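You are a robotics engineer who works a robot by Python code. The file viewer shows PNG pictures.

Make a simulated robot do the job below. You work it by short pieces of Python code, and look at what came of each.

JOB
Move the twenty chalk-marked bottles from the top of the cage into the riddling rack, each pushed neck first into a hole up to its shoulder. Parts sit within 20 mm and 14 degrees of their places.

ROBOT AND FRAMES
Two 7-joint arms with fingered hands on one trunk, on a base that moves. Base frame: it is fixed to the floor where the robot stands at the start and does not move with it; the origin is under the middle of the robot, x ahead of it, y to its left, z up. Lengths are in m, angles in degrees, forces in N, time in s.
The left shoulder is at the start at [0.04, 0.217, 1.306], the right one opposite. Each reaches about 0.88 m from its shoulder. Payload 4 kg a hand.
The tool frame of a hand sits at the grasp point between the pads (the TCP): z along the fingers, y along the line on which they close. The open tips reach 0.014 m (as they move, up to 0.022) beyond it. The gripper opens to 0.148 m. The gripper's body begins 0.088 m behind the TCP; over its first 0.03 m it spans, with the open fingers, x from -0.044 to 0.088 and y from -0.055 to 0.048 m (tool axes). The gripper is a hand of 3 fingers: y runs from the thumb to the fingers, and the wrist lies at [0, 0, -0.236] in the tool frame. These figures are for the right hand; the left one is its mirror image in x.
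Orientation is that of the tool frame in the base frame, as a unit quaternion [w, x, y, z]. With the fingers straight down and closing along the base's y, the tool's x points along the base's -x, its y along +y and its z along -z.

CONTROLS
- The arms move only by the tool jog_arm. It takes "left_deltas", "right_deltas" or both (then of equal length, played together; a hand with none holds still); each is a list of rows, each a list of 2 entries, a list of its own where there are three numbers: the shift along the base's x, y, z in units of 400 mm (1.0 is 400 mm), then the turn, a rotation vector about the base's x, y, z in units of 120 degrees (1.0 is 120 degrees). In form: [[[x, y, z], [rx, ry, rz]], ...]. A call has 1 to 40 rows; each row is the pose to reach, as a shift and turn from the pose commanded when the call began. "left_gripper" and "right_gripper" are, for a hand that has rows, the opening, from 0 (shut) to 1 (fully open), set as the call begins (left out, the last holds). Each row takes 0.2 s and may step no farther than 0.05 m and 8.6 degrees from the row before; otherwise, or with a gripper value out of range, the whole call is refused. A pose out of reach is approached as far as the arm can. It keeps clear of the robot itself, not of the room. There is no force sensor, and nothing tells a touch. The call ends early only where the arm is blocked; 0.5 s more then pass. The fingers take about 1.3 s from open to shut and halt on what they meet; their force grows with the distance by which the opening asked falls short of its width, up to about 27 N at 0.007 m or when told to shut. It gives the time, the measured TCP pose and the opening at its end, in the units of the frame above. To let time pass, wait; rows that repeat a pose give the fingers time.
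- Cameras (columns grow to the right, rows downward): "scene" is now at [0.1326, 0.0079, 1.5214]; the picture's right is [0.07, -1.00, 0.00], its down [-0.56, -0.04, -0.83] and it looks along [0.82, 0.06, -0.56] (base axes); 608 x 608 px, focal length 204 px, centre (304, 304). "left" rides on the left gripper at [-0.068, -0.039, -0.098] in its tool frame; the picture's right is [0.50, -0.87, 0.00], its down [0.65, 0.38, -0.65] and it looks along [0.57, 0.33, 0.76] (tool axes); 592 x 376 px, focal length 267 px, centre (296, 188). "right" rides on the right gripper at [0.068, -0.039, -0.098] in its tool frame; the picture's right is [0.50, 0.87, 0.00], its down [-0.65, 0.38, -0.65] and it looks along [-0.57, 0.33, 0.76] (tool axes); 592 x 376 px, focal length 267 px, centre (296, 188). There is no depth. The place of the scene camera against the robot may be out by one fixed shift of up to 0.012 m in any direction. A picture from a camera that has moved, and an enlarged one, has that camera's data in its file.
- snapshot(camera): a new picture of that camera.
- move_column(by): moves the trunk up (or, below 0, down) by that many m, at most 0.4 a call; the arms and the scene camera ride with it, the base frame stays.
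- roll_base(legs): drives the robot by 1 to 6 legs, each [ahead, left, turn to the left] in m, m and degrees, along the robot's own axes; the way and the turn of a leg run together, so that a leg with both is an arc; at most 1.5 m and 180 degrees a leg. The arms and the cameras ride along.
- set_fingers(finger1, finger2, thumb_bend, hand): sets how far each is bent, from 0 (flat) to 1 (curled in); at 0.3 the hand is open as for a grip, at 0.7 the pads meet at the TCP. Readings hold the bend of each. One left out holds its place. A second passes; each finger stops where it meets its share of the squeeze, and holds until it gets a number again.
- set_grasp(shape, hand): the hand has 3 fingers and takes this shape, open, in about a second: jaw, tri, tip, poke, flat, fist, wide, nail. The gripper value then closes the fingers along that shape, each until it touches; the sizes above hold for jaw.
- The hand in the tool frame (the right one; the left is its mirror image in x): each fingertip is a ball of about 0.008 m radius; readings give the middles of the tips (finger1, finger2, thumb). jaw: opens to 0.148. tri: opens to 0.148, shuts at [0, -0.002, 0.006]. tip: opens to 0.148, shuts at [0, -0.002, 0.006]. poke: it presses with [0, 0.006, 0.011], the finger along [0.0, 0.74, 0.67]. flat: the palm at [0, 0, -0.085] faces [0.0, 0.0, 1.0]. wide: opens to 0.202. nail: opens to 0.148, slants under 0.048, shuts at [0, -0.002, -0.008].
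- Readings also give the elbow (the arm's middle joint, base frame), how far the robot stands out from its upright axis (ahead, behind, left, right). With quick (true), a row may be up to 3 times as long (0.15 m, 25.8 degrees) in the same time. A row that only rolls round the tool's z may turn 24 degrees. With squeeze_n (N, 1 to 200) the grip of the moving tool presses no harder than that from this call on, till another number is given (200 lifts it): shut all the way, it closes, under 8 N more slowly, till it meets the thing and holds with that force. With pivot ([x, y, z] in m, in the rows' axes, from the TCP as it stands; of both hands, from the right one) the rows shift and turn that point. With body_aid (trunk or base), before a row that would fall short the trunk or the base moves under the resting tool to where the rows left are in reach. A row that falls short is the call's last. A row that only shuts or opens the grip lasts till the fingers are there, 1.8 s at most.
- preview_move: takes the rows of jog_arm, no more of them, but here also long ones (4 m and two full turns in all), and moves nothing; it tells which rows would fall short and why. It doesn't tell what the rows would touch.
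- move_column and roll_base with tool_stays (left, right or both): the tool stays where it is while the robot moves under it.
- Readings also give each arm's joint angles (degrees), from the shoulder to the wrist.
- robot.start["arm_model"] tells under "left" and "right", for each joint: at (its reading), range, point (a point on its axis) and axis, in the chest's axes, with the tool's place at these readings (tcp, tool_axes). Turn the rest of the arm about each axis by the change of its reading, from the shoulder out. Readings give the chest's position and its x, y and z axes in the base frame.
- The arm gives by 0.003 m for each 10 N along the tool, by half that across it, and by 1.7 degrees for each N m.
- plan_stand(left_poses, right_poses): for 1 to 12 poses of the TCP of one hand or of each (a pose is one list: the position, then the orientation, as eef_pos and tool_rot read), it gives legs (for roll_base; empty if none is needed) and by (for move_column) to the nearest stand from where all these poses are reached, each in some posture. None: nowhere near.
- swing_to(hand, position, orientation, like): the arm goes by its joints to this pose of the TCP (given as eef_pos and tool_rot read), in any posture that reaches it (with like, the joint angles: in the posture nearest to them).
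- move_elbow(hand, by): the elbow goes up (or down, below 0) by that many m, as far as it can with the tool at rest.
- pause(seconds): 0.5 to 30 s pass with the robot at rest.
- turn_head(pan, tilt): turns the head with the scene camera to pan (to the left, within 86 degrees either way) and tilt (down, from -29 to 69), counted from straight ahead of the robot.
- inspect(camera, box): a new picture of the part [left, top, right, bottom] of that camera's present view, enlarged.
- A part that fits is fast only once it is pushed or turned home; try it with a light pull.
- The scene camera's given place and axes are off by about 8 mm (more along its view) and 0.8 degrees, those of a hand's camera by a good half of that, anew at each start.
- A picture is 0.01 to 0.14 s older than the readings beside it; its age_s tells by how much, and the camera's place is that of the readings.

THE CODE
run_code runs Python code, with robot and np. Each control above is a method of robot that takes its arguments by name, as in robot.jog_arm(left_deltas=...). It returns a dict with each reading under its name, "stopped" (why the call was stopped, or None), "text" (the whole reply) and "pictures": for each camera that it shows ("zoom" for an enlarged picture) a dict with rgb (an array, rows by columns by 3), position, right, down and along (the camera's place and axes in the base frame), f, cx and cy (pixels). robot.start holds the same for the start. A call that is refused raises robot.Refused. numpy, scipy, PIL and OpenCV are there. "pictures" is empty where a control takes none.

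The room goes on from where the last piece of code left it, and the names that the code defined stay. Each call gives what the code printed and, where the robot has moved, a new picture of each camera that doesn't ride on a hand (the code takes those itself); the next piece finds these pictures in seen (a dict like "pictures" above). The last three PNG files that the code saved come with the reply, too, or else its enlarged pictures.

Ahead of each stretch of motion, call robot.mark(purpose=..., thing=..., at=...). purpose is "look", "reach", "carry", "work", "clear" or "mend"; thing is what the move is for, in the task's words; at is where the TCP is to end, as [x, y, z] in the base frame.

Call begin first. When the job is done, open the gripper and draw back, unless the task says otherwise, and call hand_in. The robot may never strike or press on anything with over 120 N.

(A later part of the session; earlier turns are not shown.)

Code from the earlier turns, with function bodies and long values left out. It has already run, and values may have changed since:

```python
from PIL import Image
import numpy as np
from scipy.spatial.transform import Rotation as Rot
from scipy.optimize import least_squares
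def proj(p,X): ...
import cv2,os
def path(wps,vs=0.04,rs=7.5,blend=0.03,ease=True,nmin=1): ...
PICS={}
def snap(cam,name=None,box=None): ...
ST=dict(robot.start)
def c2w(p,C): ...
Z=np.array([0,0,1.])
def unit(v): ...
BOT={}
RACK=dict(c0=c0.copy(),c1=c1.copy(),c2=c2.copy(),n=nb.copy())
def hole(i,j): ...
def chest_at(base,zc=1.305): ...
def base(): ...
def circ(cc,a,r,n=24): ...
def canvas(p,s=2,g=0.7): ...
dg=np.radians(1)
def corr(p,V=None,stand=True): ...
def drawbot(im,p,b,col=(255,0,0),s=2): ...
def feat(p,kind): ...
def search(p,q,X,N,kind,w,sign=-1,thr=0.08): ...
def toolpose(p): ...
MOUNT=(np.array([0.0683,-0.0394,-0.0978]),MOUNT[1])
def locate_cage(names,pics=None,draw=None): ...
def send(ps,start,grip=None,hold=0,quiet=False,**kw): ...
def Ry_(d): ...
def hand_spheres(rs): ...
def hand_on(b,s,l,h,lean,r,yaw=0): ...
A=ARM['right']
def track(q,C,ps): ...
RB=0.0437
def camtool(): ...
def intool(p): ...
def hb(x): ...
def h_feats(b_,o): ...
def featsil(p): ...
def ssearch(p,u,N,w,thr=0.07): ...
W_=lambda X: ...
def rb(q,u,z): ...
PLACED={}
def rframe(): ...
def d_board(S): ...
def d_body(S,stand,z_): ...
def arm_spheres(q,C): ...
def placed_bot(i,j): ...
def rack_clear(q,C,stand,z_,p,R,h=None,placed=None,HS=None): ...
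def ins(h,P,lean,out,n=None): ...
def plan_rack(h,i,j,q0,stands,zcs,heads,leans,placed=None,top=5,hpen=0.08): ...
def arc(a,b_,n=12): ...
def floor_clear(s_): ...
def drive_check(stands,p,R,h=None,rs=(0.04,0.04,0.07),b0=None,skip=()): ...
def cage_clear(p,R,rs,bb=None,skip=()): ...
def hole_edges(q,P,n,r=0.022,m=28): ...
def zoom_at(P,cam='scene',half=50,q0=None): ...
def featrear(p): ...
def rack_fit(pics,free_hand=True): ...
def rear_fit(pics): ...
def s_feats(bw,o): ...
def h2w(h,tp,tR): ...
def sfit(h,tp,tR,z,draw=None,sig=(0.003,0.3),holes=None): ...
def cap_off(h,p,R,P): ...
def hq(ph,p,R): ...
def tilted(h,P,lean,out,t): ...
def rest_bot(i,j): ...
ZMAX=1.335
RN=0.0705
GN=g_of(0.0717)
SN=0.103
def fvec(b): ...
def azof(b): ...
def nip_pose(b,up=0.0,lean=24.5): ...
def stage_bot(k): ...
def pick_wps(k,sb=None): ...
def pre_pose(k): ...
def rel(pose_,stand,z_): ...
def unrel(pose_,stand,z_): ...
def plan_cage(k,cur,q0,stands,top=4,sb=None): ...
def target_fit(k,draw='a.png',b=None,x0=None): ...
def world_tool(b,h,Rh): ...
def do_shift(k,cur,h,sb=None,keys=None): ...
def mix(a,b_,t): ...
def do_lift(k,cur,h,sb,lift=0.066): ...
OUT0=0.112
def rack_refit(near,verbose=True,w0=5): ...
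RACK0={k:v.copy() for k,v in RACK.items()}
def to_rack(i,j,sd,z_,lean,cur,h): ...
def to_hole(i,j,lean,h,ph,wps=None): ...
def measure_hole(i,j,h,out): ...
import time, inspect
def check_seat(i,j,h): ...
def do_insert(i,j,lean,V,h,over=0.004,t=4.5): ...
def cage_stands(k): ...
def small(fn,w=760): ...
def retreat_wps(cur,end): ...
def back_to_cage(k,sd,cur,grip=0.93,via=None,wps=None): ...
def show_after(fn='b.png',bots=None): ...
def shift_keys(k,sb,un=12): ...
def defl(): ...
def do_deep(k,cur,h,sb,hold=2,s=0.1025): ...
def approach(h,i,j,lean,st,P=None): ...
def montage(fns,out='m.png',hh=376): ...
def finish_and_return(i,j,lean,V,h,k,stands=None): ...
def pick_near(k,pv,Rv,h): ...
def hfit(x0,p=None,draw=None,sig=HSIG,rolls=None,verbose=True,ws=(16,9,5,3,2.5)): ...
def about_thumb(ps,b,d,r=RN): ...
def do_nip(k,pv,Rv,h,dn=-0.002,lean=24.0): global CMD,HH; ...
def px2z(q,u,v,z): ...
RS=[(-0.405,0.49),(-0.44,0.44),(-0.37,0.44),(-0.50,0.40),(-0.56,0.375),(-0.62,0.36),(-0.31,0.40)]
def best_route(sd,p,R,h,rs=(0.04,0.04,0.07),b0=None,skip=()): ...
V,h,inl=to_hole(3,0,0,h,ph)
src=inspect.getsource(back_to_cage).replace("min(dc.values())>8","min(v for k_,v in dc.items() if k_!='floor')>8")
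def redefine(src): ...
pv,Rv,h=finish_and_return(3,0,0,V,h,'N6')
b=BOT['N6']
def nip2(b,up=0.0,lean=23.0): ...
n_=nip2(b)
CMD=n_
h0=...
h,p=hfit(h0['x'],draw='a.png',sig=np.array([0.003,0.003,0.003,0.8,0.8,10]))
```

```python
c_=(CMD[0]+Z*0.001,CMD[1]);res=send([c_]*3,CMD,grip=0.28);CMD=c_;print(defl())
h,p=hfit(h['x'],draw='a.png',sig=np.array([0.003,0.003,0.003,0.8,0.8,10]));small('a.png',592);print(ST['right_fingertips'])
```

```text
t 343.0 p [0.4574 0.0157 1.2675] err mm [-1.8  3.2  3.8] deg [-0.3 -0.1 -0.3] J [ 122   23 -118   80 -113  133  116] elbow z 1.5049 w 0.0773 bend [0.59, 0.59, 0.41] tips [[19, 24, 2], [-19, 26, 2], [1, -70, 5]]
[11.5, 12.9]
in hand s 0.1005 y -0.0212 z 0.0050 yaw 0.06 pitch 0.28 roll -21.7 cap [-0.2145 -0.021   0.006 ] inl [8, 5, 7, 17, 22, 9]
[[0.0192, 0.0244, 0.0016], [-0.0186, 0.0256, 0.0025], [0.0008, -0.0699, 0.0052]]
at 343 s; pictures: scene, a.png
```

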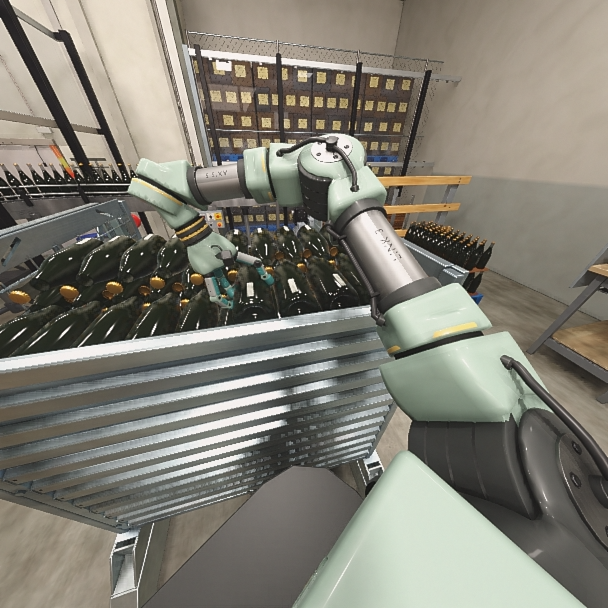

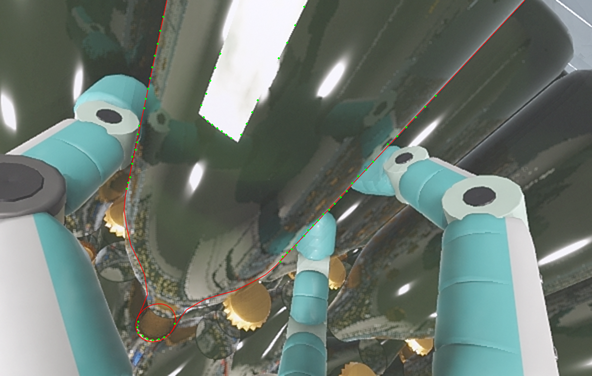

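```python
CMD,h,sb=do_shift('N6',CMD,h);HH=h;assert h['x'][2]<0.012,'slipped in shift'
CMD,h=do_deep('N6',CMD,h,sb)
CMD,h=do_lift('N6',CMD,h,sb);small('a.png',592)
def plan_next(i,j,h,zcs=(1.12,1.2,ZMAX),heads=(90,100,110,120,130),leans=(0,),top=6,stands=None):
    q=np.radians(ST['right_joint angles']);RACK.update({k:v.copy() for k,v in RACK0.items()})
    for t in PLACED: PLACED[t]=rest_bot(*t)
    r=plan_rack(h,i,j,q,stands or RS,zcs,heads,leans,top=top)
    for t in r: print(t)
    return r
r=plan_next(2,4,h,heads=(80,90,100,110,120,130),leans=(0,-10))
```

```text
rows 12 {'front': 61, 'side': 381, 'low': 39, 'top': 21, 'b_top': 10, 'b_side': 385, 'b_rail': 8} margin 28.0
t 346.0 p [0.4496 0.1109 1.2752] err mm [3.1 2.5 3.2] deg [ 0.2 -0.1 -0. ] J [ 118   17 -108   70 -110  126  122] elbow z 1.4907 w 0.0752 bend [0.6, 0.6, 0.41] tips [[17, 26, 2], [-18, 26, 2], [1, -70, 5]]
in hand s 0.1003 y -0.0202 z 0.0072 yaw 0.10 pitch 0.52 roll -21.6 cap [-0.2147 -0.0198  0.0092] inl [10, 8, 7, 16, 21, 12]
  staged off mm [ 0.2  0.6 -3.4] ax [-0.    -0.    -0.006]
t 348.3 p [0.4508 0.1081 1.2584] err mm [ 2.2  1.9 -0.3] deg [-0.1 -0.   0. ] J [ 113   26  -99   80 -109  117  132] elbow z 1.4631 w 0.1354 bend [0.34, 0.34, 0.33] tips [[65, 38, 6], [-65, 36, 6], [0, -75, 6]]
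in hand s 0.1016 y -0.0220 z -0.0136 yaw 0.10 pitch -0.05 roll -10.4 cap [-0.2134 -0.0216 -0.0138] inl [11, 9, 7, 19, 20, 8]
  close1 349.9 [0.52, 0.52, 0.38] [3.4, 3.9]
  close2 350.9 [0.58, 0.58, 0.43] [11.7, 12.4]
t 353.1 p [0.4509 0.1085 1.3257] err mm [ 0.3  2.2 -1. ] deg [-0.1  0.5 -0.1] J [ 121   23 -102   71 -107  124  123] elbow z 1.5061 w 0.0763 bend [0.58, 0.58, 0.43] tips [[20, 28, 4], [-21, 27, 4], [0, -67, 4]]
in hand s 0.1022 y -0.0175 z -0.0169 yaw 0.41 pitch -0.41 roll -8.8 cap [-0.2128 -0.016  -0.0184] inl [12, 10, 7, 17, 16, 11]
(25.6, 33, 4, (-0.405, 0.49, 120), 1.335, 0, {'board': 51, 'hbody': 180, 'bbody': 117, 'barm': 108, 'bboard': 21, 'placed': 84}, [64, 54, -112, 61, -89, 85, 91])
(np.float64(24.9), 27, 4, (-0.405, 0.49, 110), 1.335, 0, {'board': 51, 'hbody': 181, 'bbody': 130, 'barm': 108, 'bboard': 21, 'placed': 84}, [65, 39, -110, 49, -95, 94, 84])
(24.8, 30, 4, (-0.37, 0.44, 130), 1.335, 0, {'board': 51, 'hbody': 197, 'bbody': 128, 'barm': 108, 'bboard': 21, 'placed': 84}, [62, 58, -115, 52, -79, 85, 84])
(24.8, 33, 4, (-0.405, 0.49, 120), 1.335, -10, {'board': 51, 'hbody': 182, 'bbody': 117, 'barm': 109, 'bboard': 21, 'placed': 84}, [61, 57, -110, 58, -79, 83, 84])
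(np.float64(23.1), 27, 4, (-0.37, 0.44, 130), 1.335, -10, {'board': 51, 'hbody': 199, 'bbody': 128, 'barm': 109, 'bboard': 21, 'placed': 84}, [60, 60, -114, 49, -68, 84, 76])
(np.float64(22.1), 24, 4, (-0.405, 0.49, 110), 1.335, -10, {'board': 51, 'hbody': 183, 'bbody': 130, 'barm': 109, 'bboard': 21, 'placed': 84}, [63, 42, -106, 46, -88, 93, 78])
at 353 s; pictures: scene, a.png
```

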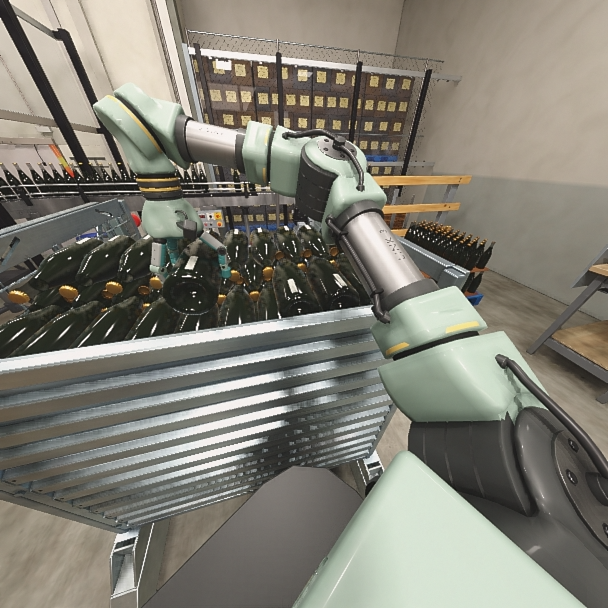

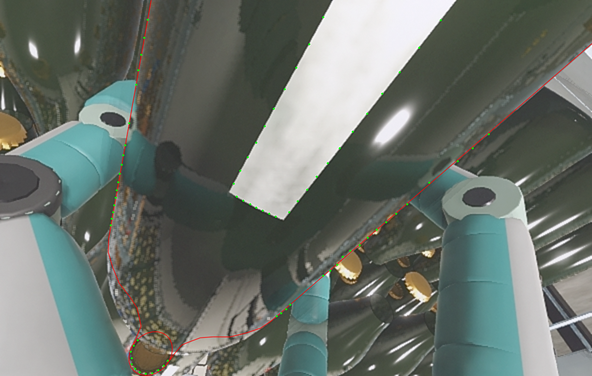

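```python
q0=corr(snap('scene'));sd_=tuple(base());CAMREL=rel((q0['position'],np.stack([q0['right'],q0['down'],q0['along']],1)),sd_,ST['chest position'][2]);print(CAMREL[0])
def visible(h,i,j,sd,z_,lean,qd):
    o,Bc=unrel(CAMREL,sd,z_);p,R=ins(h,hole(i,j),lean,OUT0);C=chest_at(sd,z_);Q,e=track(np.radians(qd),C,[ins(h,hole(i,j),lean,o_) for o_ in(0.05,OUT0)])
    H=hand_spheres([0.04,0.04,0.07]);S=np.vstack([np.c_[p+H[:,:3]@R.T,H[:,3]],arm_spheres(Q[-1],C),np.r_[c2w(A.fk(Q[-1])[2][1],C),0.1]]);bw=h2w(h,p,R)
    def free(X):
        out=[]
        for x in X:
            d=x-o;L=np.linalg.norm(d);d/=L;t=np.clip((S[:,:3]-o)@d,0,L-0.02);ok=(np.linalg.norm(o+np.outer(t,d)-S[:,:3],axis=1)>S[:,3]).all()
            T=o+np.outer(np.linspace(0.25,L,20),d);ok&=(d_body(np.c_[T,np.zeros(20)],sd,z_)>0).all();c=Bc.T@(x-o);ok&=abs(c[0]/c[2])<1.4 and abs(c[1]/c[2])<1.4;out.append(ok)
        return round(float(np.mean(out)),2)
    return dict(mark=free([bw['base']+bw['ax']*s+bw['u']*0.044 for s in np.linspace(0.02,0.07,6)]),rim=free(circ(bw['base']+bw['ax']*0.01,bw['ax'],0.0437,12)),holes=free([hole(a,b_) for a in range(4) for b_ in range(5) if (a,b_) not in PLACED]))
def plan_next(i,j,h,zcs=(1.12,1.2,ZMAX),heads=(90,100,110,120,130),leans=(0,),top=6,stands=None):
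    q=np.radians(ST['right_joint angles']);RACK.update({k:v.copy() for k,v in RACK0.items()})
    for t in PLACED: PLACED[t]=rest_bot(*t)
    r=plan_rack(h,i,j,q,stands or RS,zcs,heads,leans,top=top)
    for t in r: print(float(t[0]),*t[1:6],min(t[6].items(),key=lambda kv:kv[1] if kv[0]!='bboard' else 999),t[7],visible(h,i,j,t[3],t[4],t[5],t[7]))
    return r
r=plan_next(2,4,h,heads=(90,100,110,115,120,130),leans=(0,),top=10)
```

```text
[ 0.11   -0.0669  0.206 ]
26.0 33 4 (-0.405, 0.49, 115) 1.335 0 ('board', 51) [65, 47, -110, 55, -92, 90, 88] {'mark': 1.0, 'rim': 1.0, 'holes': 0.93}
25.6 33 4 (-0.405, 0.49, 120) 1.335 0 ('board', 51) [64, 54, -112, 61, -89, 85, 91] {'mark': 1.0, 'rim': 0.46, 'holes': 0.93}
24.9 27 4 (-0.405, 0.49, 110) 1.335 0 ('board', 51) [65, 39, -110, 49, -95, 94, 84] {'mark': 1.0, 'rim': 1.0, 'holes': 0.87}
24.8 30 4 (-0.37, 0.44, 130) 1.335 0 ('board', 51) [62, 58, -115, 52, -79, 85, 84] {'mark': 0.83, 'rim': 0.31, 'holes': 0.87}
20.8 24 3 (-0.405, 0.49, 130) 1.335 0 ('board', 51) [65, 67, -122, 69, -77, 74, 93] {'mark': 0.0, 'rim': 0.0, 'holes': 0.93}
19.9 29 4 (-0.405, 0.49, 90) 1.12 0 ('board', 51) [91, 19, -116, 51, -101, 122, 74] {'mark': 1.0, 'rim': 1.0, 'holes': 0.73}
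19.9 35 3 (-0.405, 0.49, 100) 1.2 0 ('board', 51) [82, 34, -112, 60, -101, 110, 84] {'mark': 1.0, 'rim': 1.0, 'holes': 0.87}
19.1 33 3 (-0.405, 0.49, 100) 1.12 0 ('board', 51) [92, 37, -114, 67, -101, 117, 85] {'mark': 1.0, 'rim': 1.0, 'holes': 0.93}
19.1 34 3 (-0.405, 0.49, 110) 1.2 0 ('board', 51) [83, 51, -113, 72, -100, 105, 92] {'mark': 1.0, 'rim': 1.0, 'holes': 0.93}
19.1 29 4 (-0.44, 0.44, 110) 1.2 0 ('board', 51) [82, 45, -117, 51, -98, 111, 74] {'mark': 1.0, 'rim': 1.0, 'holes': 0.93}
at 353 s; pictures: none, as the robot has not moved
```

```python
h,ph=to_rack(2,4,(-0.405,0.485,113),ZMAX,0,CMD,h)
V,h,inl=to_hole(2,4,0,h,ph);montage(['a.png','b.png'],hh=420)
```

```text
route [[-0.4, 0.12, 54.62], [-0.4, 0.48, 113.0]] {'floor': 27, 'front': 36, 'side': 153, 'low': 71, 'top': 94, 'b_top': 30, 'b_side': 44, 'b_rail': 23}
drive [[-0.119, 0.32, 25.02], [0.378, 0.046, 58.38]] -> [ -0.4041   0.484  113.2   ] err [ 0.0009 -0.001   0.2   ] dt 5.7
in hand s 0.1012 y -0.0174 z -0.0164 yaw 0.39 pitch -0.55 roll -8.4 cap [-0.2138 -0.0159 -0.0184] inl [11, 10, 7, 9, 21, 12]
  rack refit: holes 15 rms 0.12 moved mm [ 0.8 -1.7 -1.7] rot [-0.01  0.04 -0.04]
  rows 15 e 0.0001 margin 27.0 {'board': 164, 'hbody': 188, 'bbody': 130, 'barm': 107, 'bboard': 21, 'placed': 103}
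t 363.0 p [-0.1889  0.9248  0.8879] err mm [0.1 2.2 0. ] deg [-0.2  0.1 -0. ] J [  71   60 -109   91 -102   89  110] elbow z 1.258 w 0.0749 bend [0.59, 0.58, 0.43] tips [[18, 28, 4], [-20, 27, 4], [0, -65, 4]]
in hand s 0.0999 y -0.0171 z -0.0167 yaw -0.96 pitch 0.49 roll -9.0 cap [-0.2151 -0.0207 -0.0148] inl [13, 11, 7, 14, 19, 8]
  rack refit: holes 14 rms 0.13 moved mm [-0.8  1.  -0.6] rot [ 0.   -0.02  0.03]
scene fit shift mm [ 0.4 -4.1 -1.8] along view -0.1 rot [ 0.06  0.07 -0.02] inl [10, 10, 4, 4, 10, 2, 17]
  cap off [ 1.9  2.7 24.   1.2 -1.2]
at 363 s; pictures: scene, m.png
```

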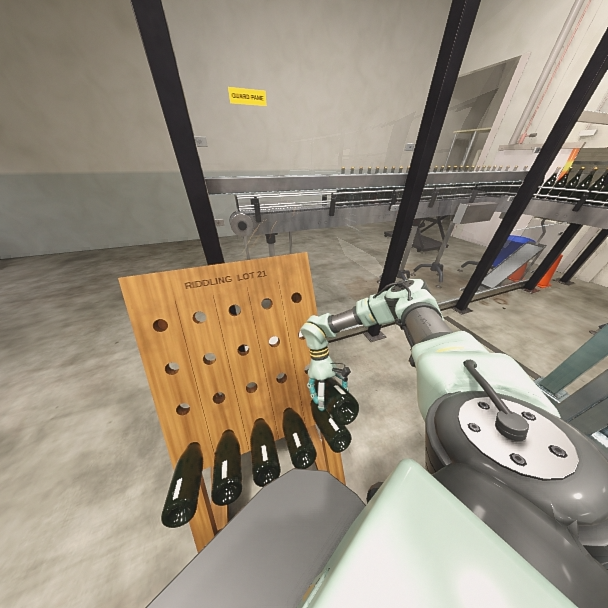

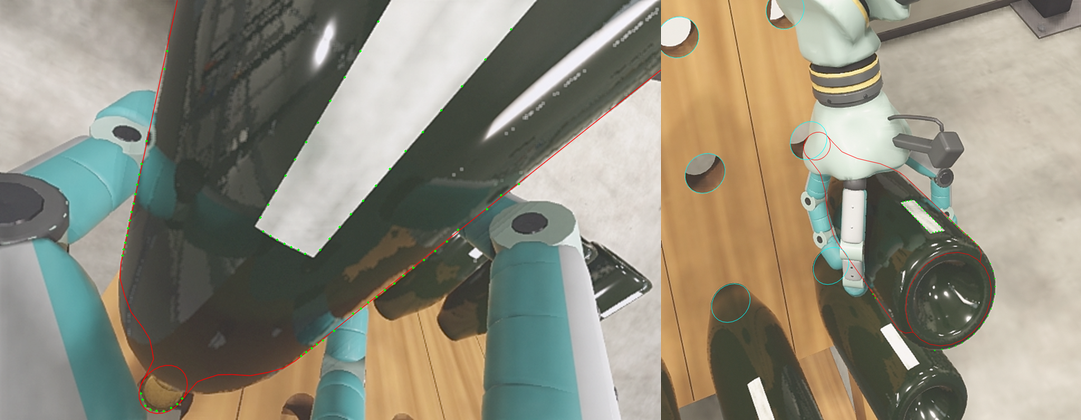

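```python
def nip2(b,up=0.0,lean=22.5): return hand_on(b,SN,-0.0467+min(max(up-0.003,0),0.03)*0.19,0.0191+up,lean,RN)
def do_nip(k,pv,Rv,h):
    global CMD,HH
    b=BOT[k];n_=nip2(b)
    ps=path([(pv,Rv),nip2(b,0.032),nip2(b,0.009)],vs=0.024,rs=6,blend=0.008)+[n_]
    robot.mark(purpose='reach',thing='chalk-marked bottle on the cage',at=n_[0].tolist())
    res=send(ps,(pv,Rv),grip=GN);CMD=n_;assert not res['stopped'],res['stopped']
    h0,p=hfit([SN,-0.021,0.003,0,0,h['x'][5]-2.5],sig=np.array([0.003,0.003,0.003,0.8,0.8,10]),rolls=h['x'][5]+np.arange(-16,12,1.),draw='a.png');HH=h0
    assert abs(h0['x'][1]+0.021)<0.004 and h0['x'][2]<0.0065,'nip pose off'
    res=send([n_],n_,grip=0.35,quiet=True);print('  close1',ST['clock'],ST['right_bend'],defl())
    c_=(n_[0]+Z*0.001,n_[1])
    if min(defl())<2: c_=about_thumb(n_,b,1.2)
    res=send([c_]*3,n_,grip=0.28,quiet=True);CMD=c_;print('  close2',ST['clock'],ST['right_bend'],defl(),np.round(np.array(ST['right_fingertips'])[:,2],4))
    h1,p=hfit(h0['x'],draw='a.png',sig=np.array([0.003,0.003,0.003,0.8,0.8,10]));HH=h1
    return c_,h1
def pick_near(k,pv,Rv,h):
    global CMD,HH
    assert sum(h['inl'])>55
    CMD,h=do_nip(k,pv,Rv,h);assert h['x'][2]<0.0065 and sum(defl())>16,'poor nip'
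    CMD,h,sb=do_shift(k,CMD,h);HH=h;assert h['x'][2]<0.012,'slipped in shift'
    CMD,h=do_deep(k,CMD,h,sb);HH=h
    return do_lift(k,CMD,h,sb)
pv,Rv,h=finish_and_return(2,4,0,V,h,'N7');montage(['a.png','b.png'])
```

```text
t 365.6 p [-0.1887  1.0123  0.8175] err mm [ 0.3 -1.2  5.1] deg [-0.4 -0.8 -0.8] J [  64   47 -107   59  -98   86   93] elbow z 1.2097 w 0.0745 bend [0.59, 0.59, 0.43] tips [[18, 27, 2], [-17, 27, 3], [0, -68, 4]]
in hand s 0.1012 y -0.0172 z -0.0170 yaw 0.05 pitch -1.02 roll -9.5 cap [-0.2138 -0.017  -0.0208] inl [12, 10, 7, 13, 16, 2]
scene fit shift mm [ 1.5 -3.3 -0.8] along view -0.5 rot [0.01 0.08 0.  ] inl [10, 10, 4, 4, 10, 9, 17]
  seated: cap off [ -0.9  13.2 -84.3  -0.1   5.8]
(np.float64(21.5), 22, 6, (-0.1, -0.11, 30), np.float64(1.45), 63, [118, 27, -97, 77, -112, 128, 123])
(np.float64(20.6), 21, 6, (-0.05, -0.11, 30), np.float64(1.45), 63, [118, 29, -92, 88, -111, 128, 134])
(np.float64(14.1), 17, 6, (-0.1, -0.11, 40), np.float64(1.43), 66, [120, 42, -96, 88, -117, 133, 127])
rows 19 e 0.0002 margin 23.0 {'board': 43, 'hbody': 212, 'placed': 100} [[-0.34, 0.25, 71.6], [-0.1, -0.11, 30.0]] {'floor': 3, 'front': 50, 'side': 41, 'low': 50, 'top': 37}
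t 374.1 p [-0.3733  1.0476  1.3537] err mm [-1.   3.6  3. ] deg [-0.  -0.3  0. ] J [ 132   22 -122   72 -113  141  101] elbow z 1.554 w 0.1379 bend [0.33, 0.33, 0.33] tips [[67, 38, 6], [-67, 38, 6], [0, -77, 6]]
drive [[-0.245, -0.055, -41.6], [-0.127, -0.42, -41.6]] -> [-0.1082 -0.1095 29.3   ] err [-0.0082  0.0005 -0.7   ] dt 5.2
right t 379.3 p [ 0.4547 -0.0818  1.3539] q [0.003, -0.011, 0.984, -0.175] w 0.1379 bend [0.33, 0.33, 0.33] J [131.9, 22.4, -122.2, 72.0, -113.0, 140.7, 100.7] elbow [0.3204, -0.2519, 1.5528] base [-0.1082, -0.1095, 29.3] chest z 1.3324
in hand s 0.0980 y 0.0093 z 0.0797 yaw 0.56 pitch -0.10 roll -8.1 cap [-0.217   0.0114  0.0793] inl [14, 13, 6, 23, 26, 12]
  hand seen - given mm [ 0.8 -1.2 -3. ] deg [ 0.   -0.04 -0.24]
at 379 s; pictures: scene, m.png
```

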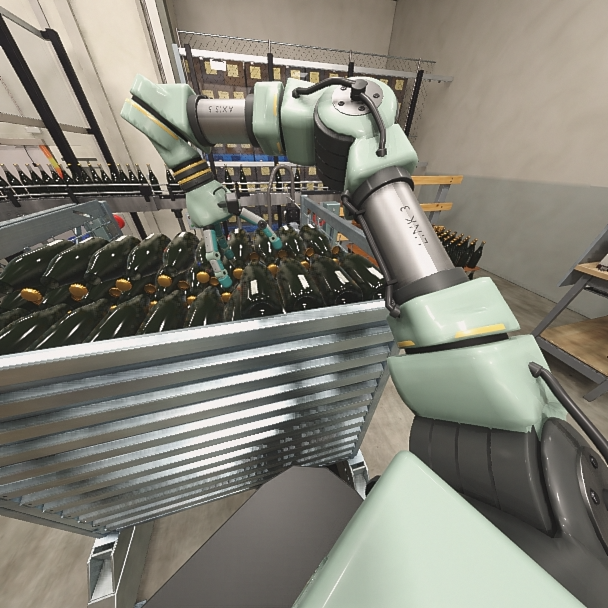

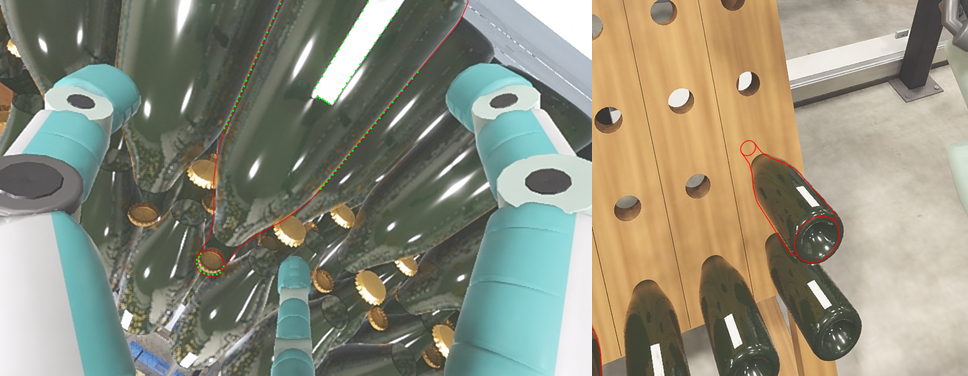

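```python
def rest_fit(t,z,draw=None,im=None):
    q=corr(z);o=q['position'];sc_=max(1,q['f']/600);ex,eu,n=rframe();P=hole(*t)
    def B(x):
        m=unit(n+ex*np.tan(x[1]*dg)-eu*np.tan(x[2]*dg));u=unit(Z-m*(m@Z));w=np.cross(u,-m)
        return dict(base=P+ex*x[4]+eu*x[5]+m*(0.315-x[0]),ax=-m,u=u*np.cos(x[3]*dg)+w*np.sin(x[3]*dg))
    x0=np.array([0.087,0,5,0,0,0.0]);Fm=feat(z,'mark');rs=np.arange(-60,60,1.);sc=[]
    for r in rs:
        b_=B([0.087,0,5,r,0,0]);u=proj(q,b_['base']+np.outer(np.linspace(0.025,0.065,9),b_['ax'])+b_['u']*RB).astype(np.float32);sc.append(cv2.remap(Fm,u[None,:,0],u[None,:,1],cv2.INTER_LINEAR).mean())
    sc=np.array(sc);x0[3]=rs[sc>0.9*sc.max()].mean();sg=np.array([0.006,1,1.5,10,0.0007,0.0007]);x=x0.copy()
    for w in(6,4,2.5,1.5):
        D=[]
        for n_,(k,X,X2,Xi) in enumerate(s_feats(B(x),o)):
            u=proj(q,X);d=proj(q,X2)-u;d/=np.linalg.norm(d,axis=1)[:,None];N=np.stack([d[:,1],-d[:,0]],1);N*=np.sign(((u-proj(q,Xi))*N).sum(1))[:,None]
            e,ok=ssearch(z,u,N,w*sc_,0.12) if k=='sil' else search(z,q,X,N,'mark',w*sc_,-1,0.12);D.append((n_,k,N,e,ok))
        c=max(w/4,0.5)
        def F(y):
            f_=s_feats(B(x0+y*sg),o)
            if len(f_)!=len(D): return np.r_[np.zeros(sum(d[4].sum() for d in D)),y]
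            r=np.concatenate([((proj(q,f_[n_][1])-e)*N).sum(1)[ok] for n_,k,N,e,ok in D])/sc_*1.5
            return np.r_[np.sign(r)*c*np.sqrt(np.log1p((r/c)**2)),y]
        s=least_squares(F,(x-x0)/sg);x=x0+s.x*sg
    f_=s_feats(B(x),o);inl=[int((np.abs(((proj(q,f_[n_][1])-e)*N).sum(1))[ok]<0.7*sc_).sum()) for n_,k,N,e,ok in D]
    print('  rest',t,'depth %.1f yaw %.1f sag %.1f roll %.0f'%(x[0]*1000,x[1],x[2],x[3]),inl)
    if im is not None: drawbot(im,q,B(x),s=im.shape[1]/z['rgb'].shape[1])
    return x,inl
z=PICS['afterz'];im=canvas(corr(z),2)
for t in((2,4),(3,4),(3,3)): rest_fit(t,z,im=im)
Image.fromarray(im[200:1100,200:1100]).save('a.png')
```

```text
  rest (2, 4) depth 85.5 yaw 0.5 sag 5.9 roll -11 [10, 10, 4, 0, 10, 8, 15]
  rest (3, 4) depth 88.7 yaw 2.4 sag 6.9 roll 5 [10, 10, 4, 0, 10, 10, 20]
  rest (3, 3) depth 87.7 yaw -0.6 sag 6.8 roll 14 [10, 10, 4, 4, 10, 7, 3]
at 379 s; pictures: a.png
```

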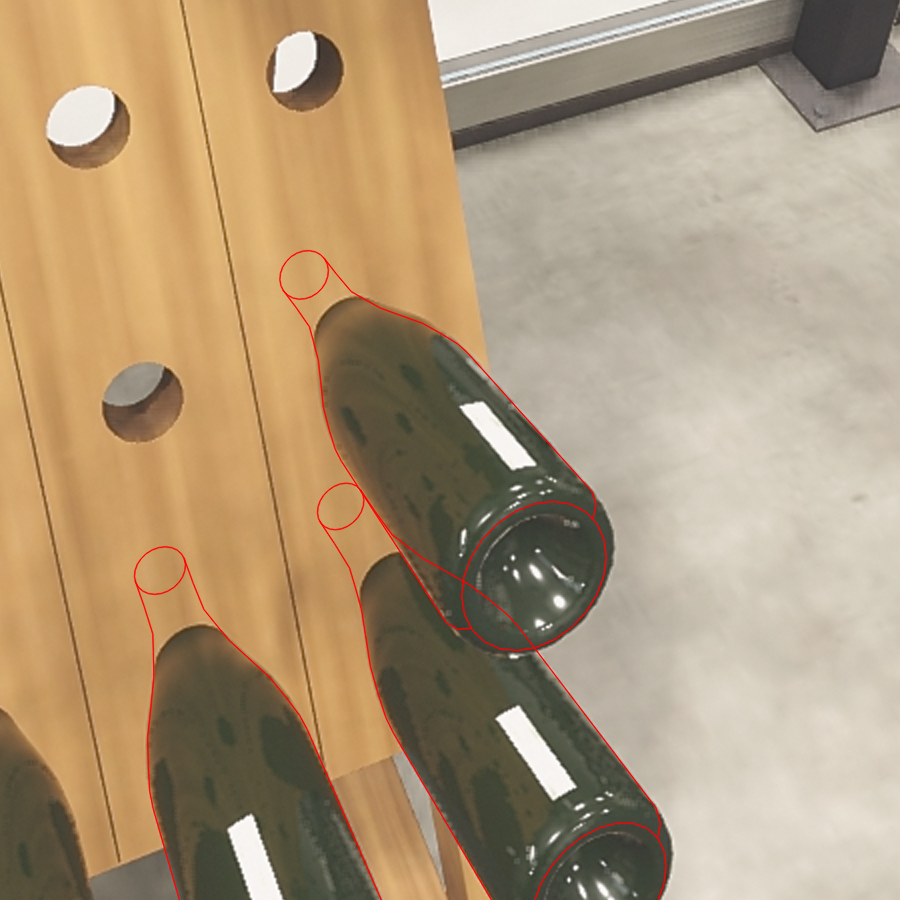

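```python
redefine(inspect.getsource(do_insert).replace("over=0.004","over=0.005").replace("tilted(h,P,lean,-0.003,t)","tilted(h,P,lean,-over,t)"))
def show_after(fn='b.png'):
    z=PICS['afterz'];im=canvas(corr(z),1);t=list(PLACED)[-1];x,inl=rest_fit(t,z,im=im);DEPTH[t]=x[0];Image.fromarray(im).save(fn)
DEPTH={}
CMD,h=pick_near('N7',pv,Rv,h);small('a.png',592)
r=plan_next(2,3,h,heads=(100,110,115,120,130),leans=(0,),top=5)
```

```text
t 381.0 p [ 0.4586 -0.0797  1.2658] err mm [-1.5  2.6  4. ] deg [-0.1 -0.   0. ] J [ 122   26 -118   80 -115  133  114] elbow z 1.4988 w 0.1285 bend [0.36, 0.36, 0.36] tips [[62, 36, 6], [-62, 36, 6], [0, -73, 6]]
in hand s 0.1016 y -0.0218 z 0.0030 yaw -0.06 pitch 0.25 roll -11.9 cap [-0.2134 -0.022   0.0039] inl [11, 9, 7, 15, 25, 9]
  close1 382.4 [0.5, 0.38, 0.37] [3.0, 0.2]
  close2 383.6 [0.58, 0.53, 0.4] [11.6, 5.4] [0.0026 0.0068 0.0039]
in hand s 0.1003 y -0.0223 z 0.0030 yaw -0.23 pitch 0.08 roll -11.6 cap [-0.2147 -0.0231  0.0033] inl [11, 9, 7, 16, 25, 11]
  rows 12 {'front': 60, 'side': 289, 'low': 38, 'top': 18, 'b_top': 11, 'b_side': 290, 'b_rail': 8} margin 29.0
t 386.6 p [0.4507 0.017  1.2718] err mm [2.2 2.8 1.3] deg [0.4 0.1 0.2] J [ 117   20 -106   72 -112  126  121] elbow z 1.4832 w 0.08 bend [0.59, 0.52, 0.4] tips [[20, 22, 4], [-34, 23, 7], [0, -73, 4]]
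in hand s 0.0993 y -0.0235 z 0.0041 yaw -1.09 pitch 0.53 roll -11.6 cap [-0.2157 -0.0276  0.0061] inl [11, 9, 7, 15, 22, 9]
  staged off mm [ 1.  -1.4 -1.9] ax [ 0.    -0.018 -0.006]
t 389.0 p [0.4537 0.0145 1.2584] err mm [ 2.8  3.2 -0.3] deg [-0.1  0.1  0.1] J [ 112   28  -98   79 -111  118  129] elbow z 1.4575 w 0.135 bend [0.34, 0.34, 0.34] tips [[64, 38, 6], [-65, 38, 6], [0, -74, 6]]
in hand s 0.1010 y -0.0215 z -0.0133 yaw -0.05 pitch -0.11 roll -2.0 cap [-0.214  -0.0217 -0.0137] inl [13, 11, 7, 16, 17, 8]
  close1 390.7 [0.54, 0.54, 0.39] [5.3, 5.7]
  close2 391.5 [0.57, 0.58, 0.42] [12.0, 12.3]
t 393.7 p [0.4553 0.0149 1.3283] err mm [2.4 3.5 1.6] deg [ 0.1  0.1 -0. ] J [ 120   25 -101   71 -109  125  120] elbow z 1.503 w 0.0764 bend [0.57, 0.57, 0.42] tips [[22, 27, 4], [-20, 27, 4], [0, -68, 4]]
in hand s 0.1012 y -0.0177 z -0.0158 yaw 0.18 pitch 0.09 roll -2.2 cap [-0.2138 -0.017  -0.0154] inl [11, 11, 7, 19, 17, 10]
26.0 33 4 (-0.405, 0.49, 115) 1.335 0 ('placed', 17) [64, 36, -103, 55, -99, 93, 100] {'mark': 1.0, 'rim': 0.85, 'holes': 0.79}
25.6 36 7 (-0.405, 0.49, 120) 1.335 0 ('placed', 17) [63, 44, -103, 62, -97, 89, 103] {'mark': 1.0, 'rim': 1.0, 'holes': 0.79}
24.8 30 4 (-0.405, 0.49, 130) 1.335 0 ('placed', 17) [60, 58, -105, 72, -90, 80, 109] {'mark': 1.0, 'rim': 0.92, 'holes': 0.79}
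24.8 33 4 (-0.44, 0.44, 130) 1.335 0 ('placed', 17) [62, 55, -108, 55, -86, 86, 92] {'mark': 1.0, 'rim': 0.77, 'holes': 0.79}
24.8 30 4 (-0.37, 0.44, 130) 1.335 0 ('placed', 17) [61, 48, -103, 52, -90, 90, 97] {'mark': 1.0, 'rim': 1.0, 'holes': 0.79}
at 394 s; pictures: scene, a.png
```

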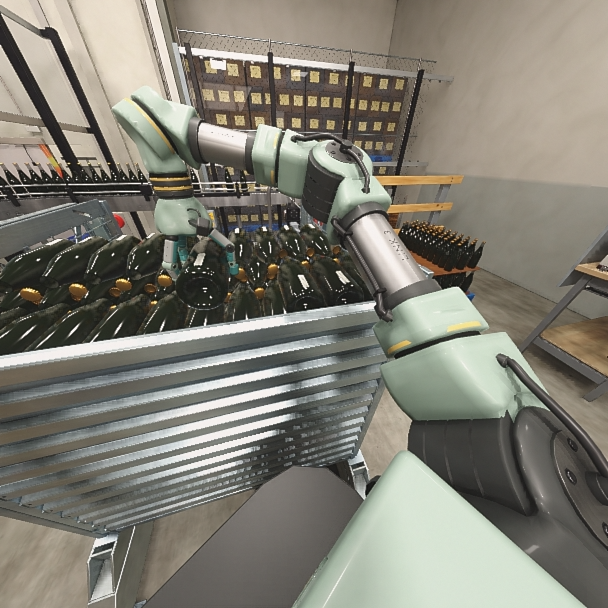

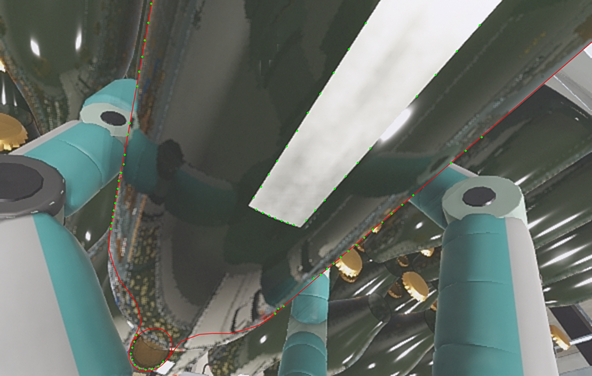

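```python
PICS['cageN7']=snap('scene');PICS['footR']=snap('scene',box=(300,400,420,520))
h,ph=to_rack(2,3,(-0.405,0.485,118),ZMAX,0,CMD,h)
V,h,inl=to_hole(2,3,0,h,ph);montage(['a.png','b.png'],hh=420)
q=np.radians(ST['right_joint angles'])
for k in('N8','N9','N10'):
    S_=[(x,y,hd) for x,y in((-0.14,-0.11),(-0.10,-0.095),(-0.05,-0.08),(0.0,-0.08)) for hd in(-20,-10,0,10,20,30)]
    print(k,plan_cage(k,ins(h,hole(2,3),0,0),q,S_,3))
```

```text
route [[-0.34, 0.07, 73.65], [-0.4, 0.48, 118.0]] {'floor': 27, 'front': 36, 'side': 135, 'low': 70, 'top': 91, 'b_top': 28, 'b_side': 20, 'b_rail': 22}
drive [[-0.005, 0.3, 44.35], [0.431, 0.023, 44.35]] -> [ -0.4073   0.484  117.6   ] err [-0.0023 -0.001  -0.4   ] dt 6.0
in hand s 0.1006 y -0.0174 z -0.0154 yaw 0.17 pitch 0.13 roll -2.2 cap [-0.2144 -0.0168 -0.015 ] inl [14, 11, 7, 14, 17, 11]
  rack refit: holes 14 rms 0.12 moved mm [ 0.2 -0.8 -2.3] rot [-0.04  0.   -0.02]
  rows 13 e 0.0001 margin 34.0 {'board': 167, 'hbody': 140, 'bbody': 87, 'barm': 107, 'bboard': 21, 'placed': 26}
t 403.6 p [-0.3145  0.9196  0.8899] err mm [ 1.3 -0.5  1.5] deg [-0.1  0.1 -0.1] J [  67   54 -101   95 -104   88  126] elbow z 1.2319 w 0.0754 bend [0.59, 0.58, 0.42] tips [[18, 28, 3], [-20, 27, 4], [0, -67, 5]]
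in hand s 0.0989 y -0.0173 z -0.0157 yaw -1.34 pitch 1.61 roll -2.3 cap [-0.216  -0.0223 -0.0096] inl [14, 13, 7, 16, 19, 9]
  rack refit: holes 11 rms 0.12 moved mm [ 0.2 -0.3  0.2] rot [ 0.02 -0.   -0.01]
scene fit shift mm [ 0.2 -4.7 -2.8] along view 0.5 rot [ 0.1   0.   -0.01] inl [10, 10, 4, 4, 10, 4, 13]
  cap off [ 2.7  1.7 24.   1.5 -1.5]
N8 [(np.float64(21.9), 24, 3, (-0.14, -0.11, 20), np.float64(1.45), 69, [119, 25, -100, 68, -112, 127, 107]), (21.8, 27, 6, (-0.05, -0.08, 10), np.float64(1.45), 64, [118, 22, -92, 85, -109, 126, 119]), (21.7, 27, 6, (-0.1, -0.095, 10), np.float64(1.45), 65, [118, 16, -97, 69, -109, 125, 109])]
N9 [(21.7, 27, 3, (-0.1, -0.095, 10), np.float64(1.45), 69, [119, 29, -98, 79, -111, 127, 104]), (21.6, 24, 3, (-0.14, -0.11, 10), np.float64(1.45), 64, [119, 23, -102, 65, -110, 126, 96]), (21.5, 30, 6, (-0.05, -0.08, 0), np.float64(1.45), 64, [119, 22, -94, 83, -108, 125, 107])]
N10 [(np.float64(21.6), 22, 3, (-0.14, -0.11, 10), np.float64(1.45), 69, [121, 34, -105, 70, -113, 128, 88]), (21.5, 29, 3, (-0.05, -0.08, 0), np.float64(1.45), 68, [121, 34, -98, 86, -110, 127, 97]), (21.4, 27, 3, (-0.1, -0.095, 0), np.float64(1.46), 64, [120, 26, -101, 71, -109, 126, 89])]
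at 404 s; pictures: scene, m.png
```

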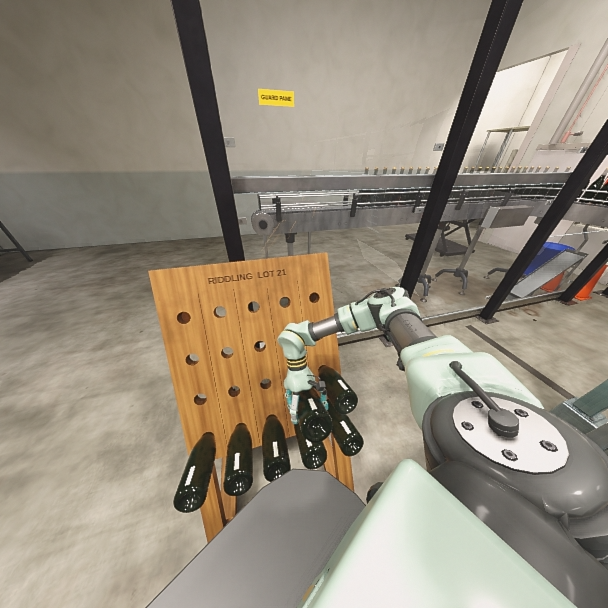

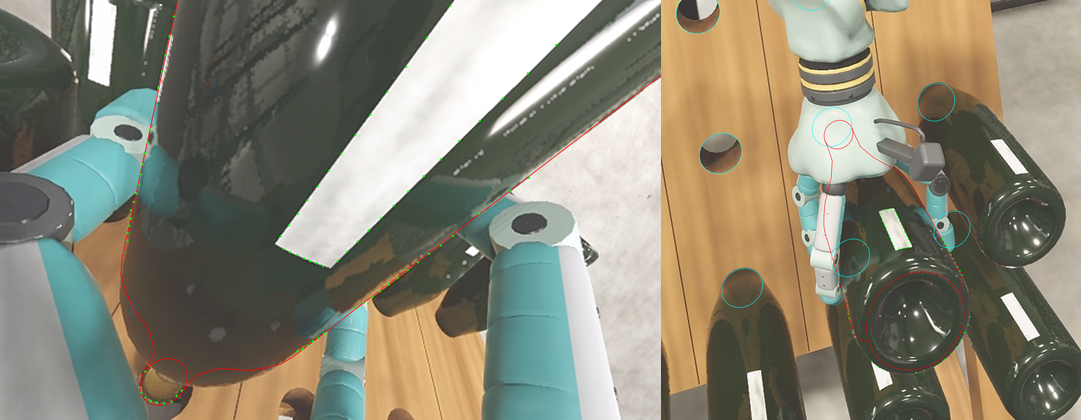

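```python
pv,Rv,h=finish_and_return(2,3,0,V,h,'N8',[(-0.12,-0.10,hd) for hd in(15,20)]);montage(['a.png','b.png'])
```

```text
t 406.4 p [-0.3151  1.0098  0.8176] err mm [ 0.1 -1.3  4.6] deg [-0.5 -0.5 -1.2] J [  63   43 -100   65 -102   85  109] elbow z 1.1931 w 0.0746 bend [0.59, 0.59, 0.42] tips [[18, 27, 3], [-18, 27, 4], [0, -66, 4]]
in hand s 0.1004 y -0.0177 z -0.0154 yaw 0.12 pitch -0.23 roll -2.0 cap [-0.2146 -0.0172 -0.0163] inl [13, 11, 7, 17, 16, 0]
scene fit shift mm [ 0.1 -3.4 -2.8] along view 0.8 rot [ 0.09  0.09 -0.06] inl [10, 10, 4, 4, 10, 5, 16]
  seated: cap off [ -0.4  13.1 -85.7  -0.2   6.1]
(21.8, 26, 6, (-0.12, -0.1, 15), np.float64(1.45), 62, [118, 21, -98, 69, -111, 126, 108])
(np.float64(21.5), 25, 6, (-0.12, -0.1, 20), np.float64(1.45), 61, [119, 28, -98, 75, -112, 128, 111])
rows 19 e 0.0002 margin 26.0 {'board': 42, 'hbody': 189, 'placed': 12} [[-0.28, 0.08, 45.78], [-0.12, -0.1, 15.0]] {'floor': 20, 'front': 50, 'side': 43, 'low': 50, 'top': 37}
t 414.8 p [-0.4661  1.0727  1.3546] err mm [-0.1  3.8  3.9] deg [-0.  -0.  -0.1] J [ 129   16 -122   63 -114  138   86] elbow z 1.5446 w 0.1378 bend [0.33, 0.33, 0.33] tips [[67, 38, 6], [-68, 38, 6], [0, -76, 6]]
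drive [[-0.413, -0.198, -71.82], [0.05, -0.235, -30.78]] -> [-0.1274 -0.1008 13.9   ] err [-0.0074 -0.0008 -1.1   ] dt 5.6
right t 420.4 p [ 0.4625 -0.1908  1.3521] q [0.0, -0.004, 0.985, -0.173] w 0.1378 bend [0.33, 0.33, 0.33] J [128.9, 16.2, -121.6, 63.0, -114.3, 137.5, 86.2] elbow [0.2631, -0.3091, 1.5434] base [-0.1274, -0.1008, 13.9] chest z 1.3331
  rest (2, 3) depth 88.4 yaw 0.4 sag 6.3 roll -3 [10, 10, 4, 0, 10, 5, 16]
in hand s 0.1031 y 0.0193 z 0.0732 yaw 1.28 pitch 0.01 roll -21.6 cap [-0.2118  0.0241  0.0733] inl [13, 11, 6, 22, 26, 11]
  hand seen - given mm [ 1.8 -0.3 -5. ] deg [ 0.02 -0.72 -0.01]
at 420 s; pictures: scene, m.png
```

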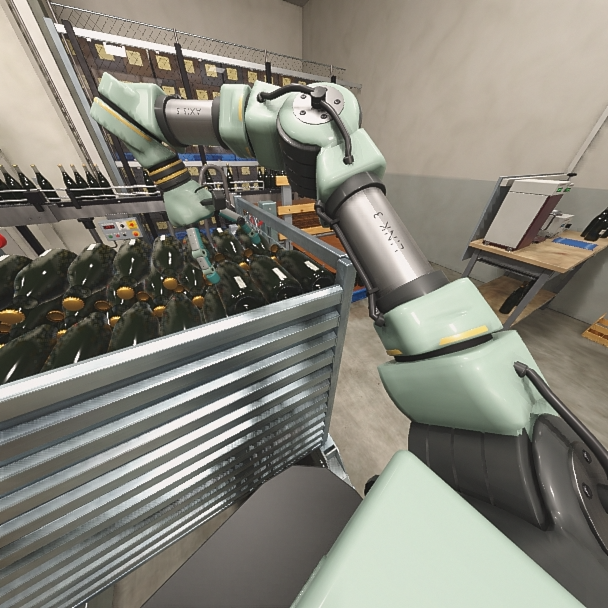

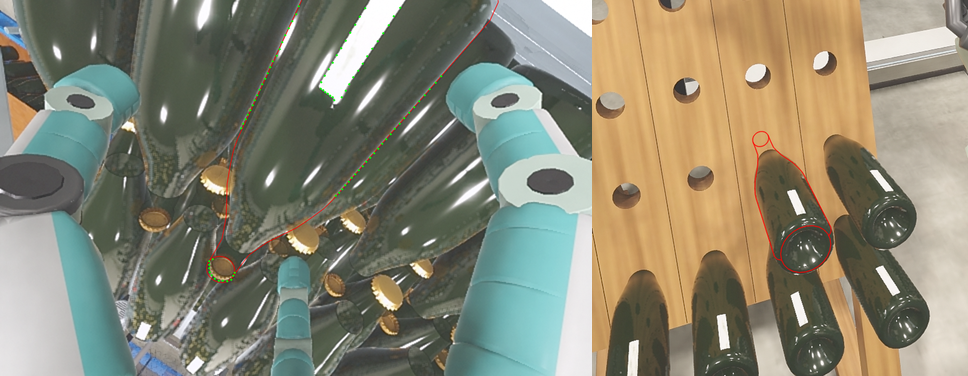

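```python
pv,Rv,h=target_fit('N8');small('a.png',1000)
pv2,Rv2,p=locate_cage(['N8','N9'])
print(((pv2-pv)*1000).round(1))
```

```text
in hand s 0.1031 y 0.0194 z 0.0733 yaw 1.25 pitch 0.02 roll -21.7 cap [-0.2118  0.024   0.0734] inl [12, 11, 6, 22, 26, 11]
  hand seen - given mm [ 1.8 -0.3 -4.9] deg [ 0.02 -0.71  0.03]
cage shift mm [-0.5  4.4 -0.2] [-0.01  0.03 -0.26] sd [0.4 0.4 1. ] n 71 | tool seen [ 0.463  -0.1949  1.3528] cam-given [ 0.4625 -0.1908  1.3526] read [ 0.4625 -0.1908  1.3521]
[-1.3 -3.8  5.1]
at 420 s; pictures: a.png
```

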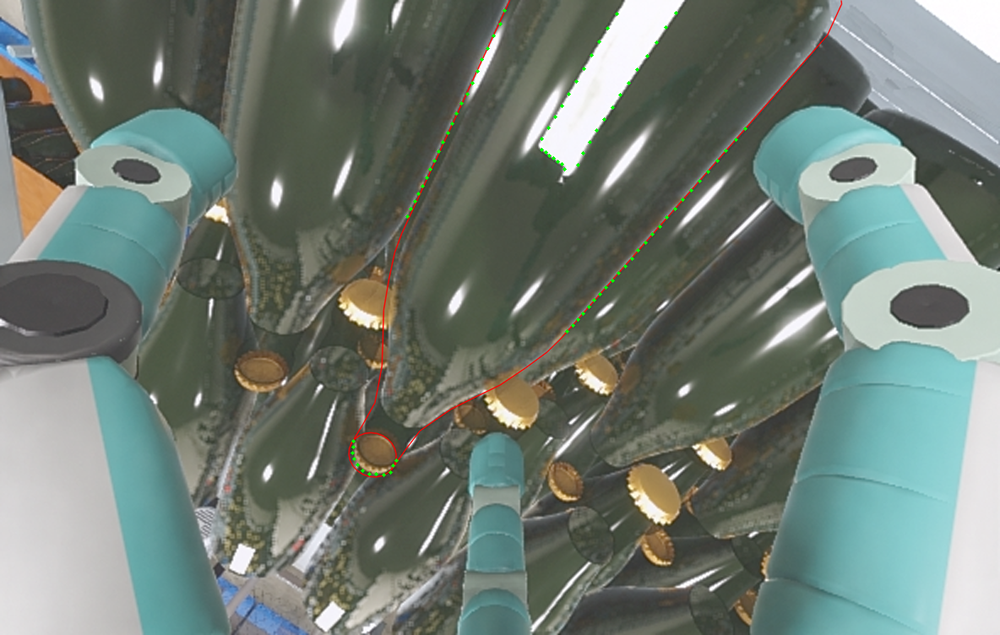

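```python
def target_fit(k,draw='a.png',b=None,z0=-0.0023):
    """hand pose from the picture of the bottle that lies in its groove"""
    b=b or BOT[k];p=snap('right');tp,tR=toolpose(p);a=tR.T@b['ax'];B0=tR.T@(b['base']-tp-Z*z0);s=-B0[0]/a[0];c=B0+a*s
    x0=[s,c[1],c[2],np.degrees(np.arctan(a[1]/-a[0])),np.degrees(np.arctan(a[2]/-a[0])),0]
    h,_=hfit(x0,p,draw,sig=np.array([0.008,0.003,0.002,0.3,0.2,30]),rolls=np.arange(-70,70,1.))
    rc=Rot.align_vectors([b['ax']],[tR@h['ax']])[0].as_rotvec();Rv=Rot.from_rotvec(rc*np.array([0.25,0.25,0.7])).as_matrix()@tR
    c=h['base']+h['ax']*0.1;pv=b['base']+b['ax']*0.1-Rv@c;d=unit(Rv@(c-MOUNT[0]));dz=0.6*(z0-(pv-tp)[2]);p1=pv+d*dz/d[2]
    print('  hand seen - given mm',((pv-tp)*1000).round(1),'used',((p1-tp)*1000).round(1),'deg',np.degrees(rc).round(2))
    return p1,Rv,h
pv,Rv,h=target_fit('N8')
CMD,h=pick_near('N8',pv,Rv,h);small('a.png',592)
r=plan_next(2,2,h,heads=(100,110,115,120,130),leans=(0,),top=5)
```

```text
in hand s 0.1031 y 0.0194 z 0.0733 yaw 1.24 pitch 0.04 roll -21.7 cap [-0.2118  0.024   0.0735] inl [12, 11, 6, 22, 26, 10]
  hand seen - given mm [ 2.2 -0.3 -4.9] used [ 1.7 -0.2 -3.4] deg [ 0.02 -0.73  0.04]
t 422.2 p [ 0.4603 -0.1723  1.2667] err mm [-3.6  5.   4.9] deg [-0.2  0.1 -0.1] J [ 120   18 -117   72 -117  130  101] elbow z 1.501 w 0.127 bend [0.36, 0.36, 0.36] tips [[62, 35, 6], [-62, 36, 6], [0, -74, 5]]
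in hand s 0.1004 y -0.0222 z 0.0044 yaw 0.03 pitch 0.15 roll -25.6 cap [-0.2146 -0.0221  0.0049] inl [9, 7, 7, 14, 21, 10]
  close1 423.6 [0.52, 0.5, 0.39] [4.4, 3.2]
  close2 424.8 [0.61, 0.6, 0.4] [11.9, 12.0] [0.0018 0.0021 0.0042]
in hand s 0.0999 y -0.0221 z 0.0049 yaw 0.04 pitch 0.10 roll -25.7 cap [-0.2151 -0.022   0.0053] inl [9, 7, 7, 15, 21, 12]
  rows 12 {'front': 60, 'side': 197, 'low': 39, 'top': 21, 'b_top': 10, 'b_side': 195, 'b_rail': 8} margin 30.0
t 427.6 p [ 0.4507 -0.0795  1.2708] err mm [ 0.3  1.1 -1.1] deg [-0.2 -0.3 -0.4] J [ 116   13 -106   66 -112  125  108] elbow z 1.4864 w 0.0428 bend [0.59, 0.59, 0.58] tips [[23, 14, 6], [-25, 14, 6], [1, -30, 6]]
in hand s 0.0999 y -0.0200 z 0.0087 yaw 0.41 pitch -0.26 roll -31.7 cap [-0.2151 -0.0185  0.0077] inl [3, 0, 0, 16, 10, 0]
  staged off mm [-0.   1.4 -5.1] ax [-0.     0.008  0.004]
t 430.0 p [ 0.4522 -0.0745  1.2614] err mm [-0.9  9.2  2.7] deg [-1.1 -0.2  0. ] J [ 112   20  -99   72 -111  118  114] elbow z 1.4619 w 0.132 bend [0.34, 0.34, 0.35] tips [[65, 37, 6], [-65, 37, 6], [0, -72, 7]]
in hand s 0.1024 y -0.0203 z -0.0116 yaw 0.14 pitch -0.44 roll 2.4 cap [-0.2126 -0.0198 -0.0133] inl [6, 0, 0, 7, 14, 0]
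Traceback (most recent call last):
  File "code158", line 11, in <module>
    CMD,h=pick_near('N8',pv,Rv,h);small('a.png',592)
          ~~~~~~~~~^^^^^^^^^^^^^^
  File "code152", line 21, in pick_near
    CMD,h=do_deep(k,CMD,h,sb);HH=h
          ~~~~~~~^^^^^^^^^^^^
  File "code126", line 11, in do_deep
    assert abs(h0['x'][1]+0.0195)<0.005 and h0['x'][2]<-0.008 and sum(h0['inl'])>45,'deep pose off'
           ^^^^^^^^^^^^^^^^^^^^^^^^^^^^^^^^^^^^^^^^^^^^^^^^^^^^^^^^^^^^^^^^^^^^^^^^
AssertionError: deep pose off
at 430 s; pictures: scene, a.png
```

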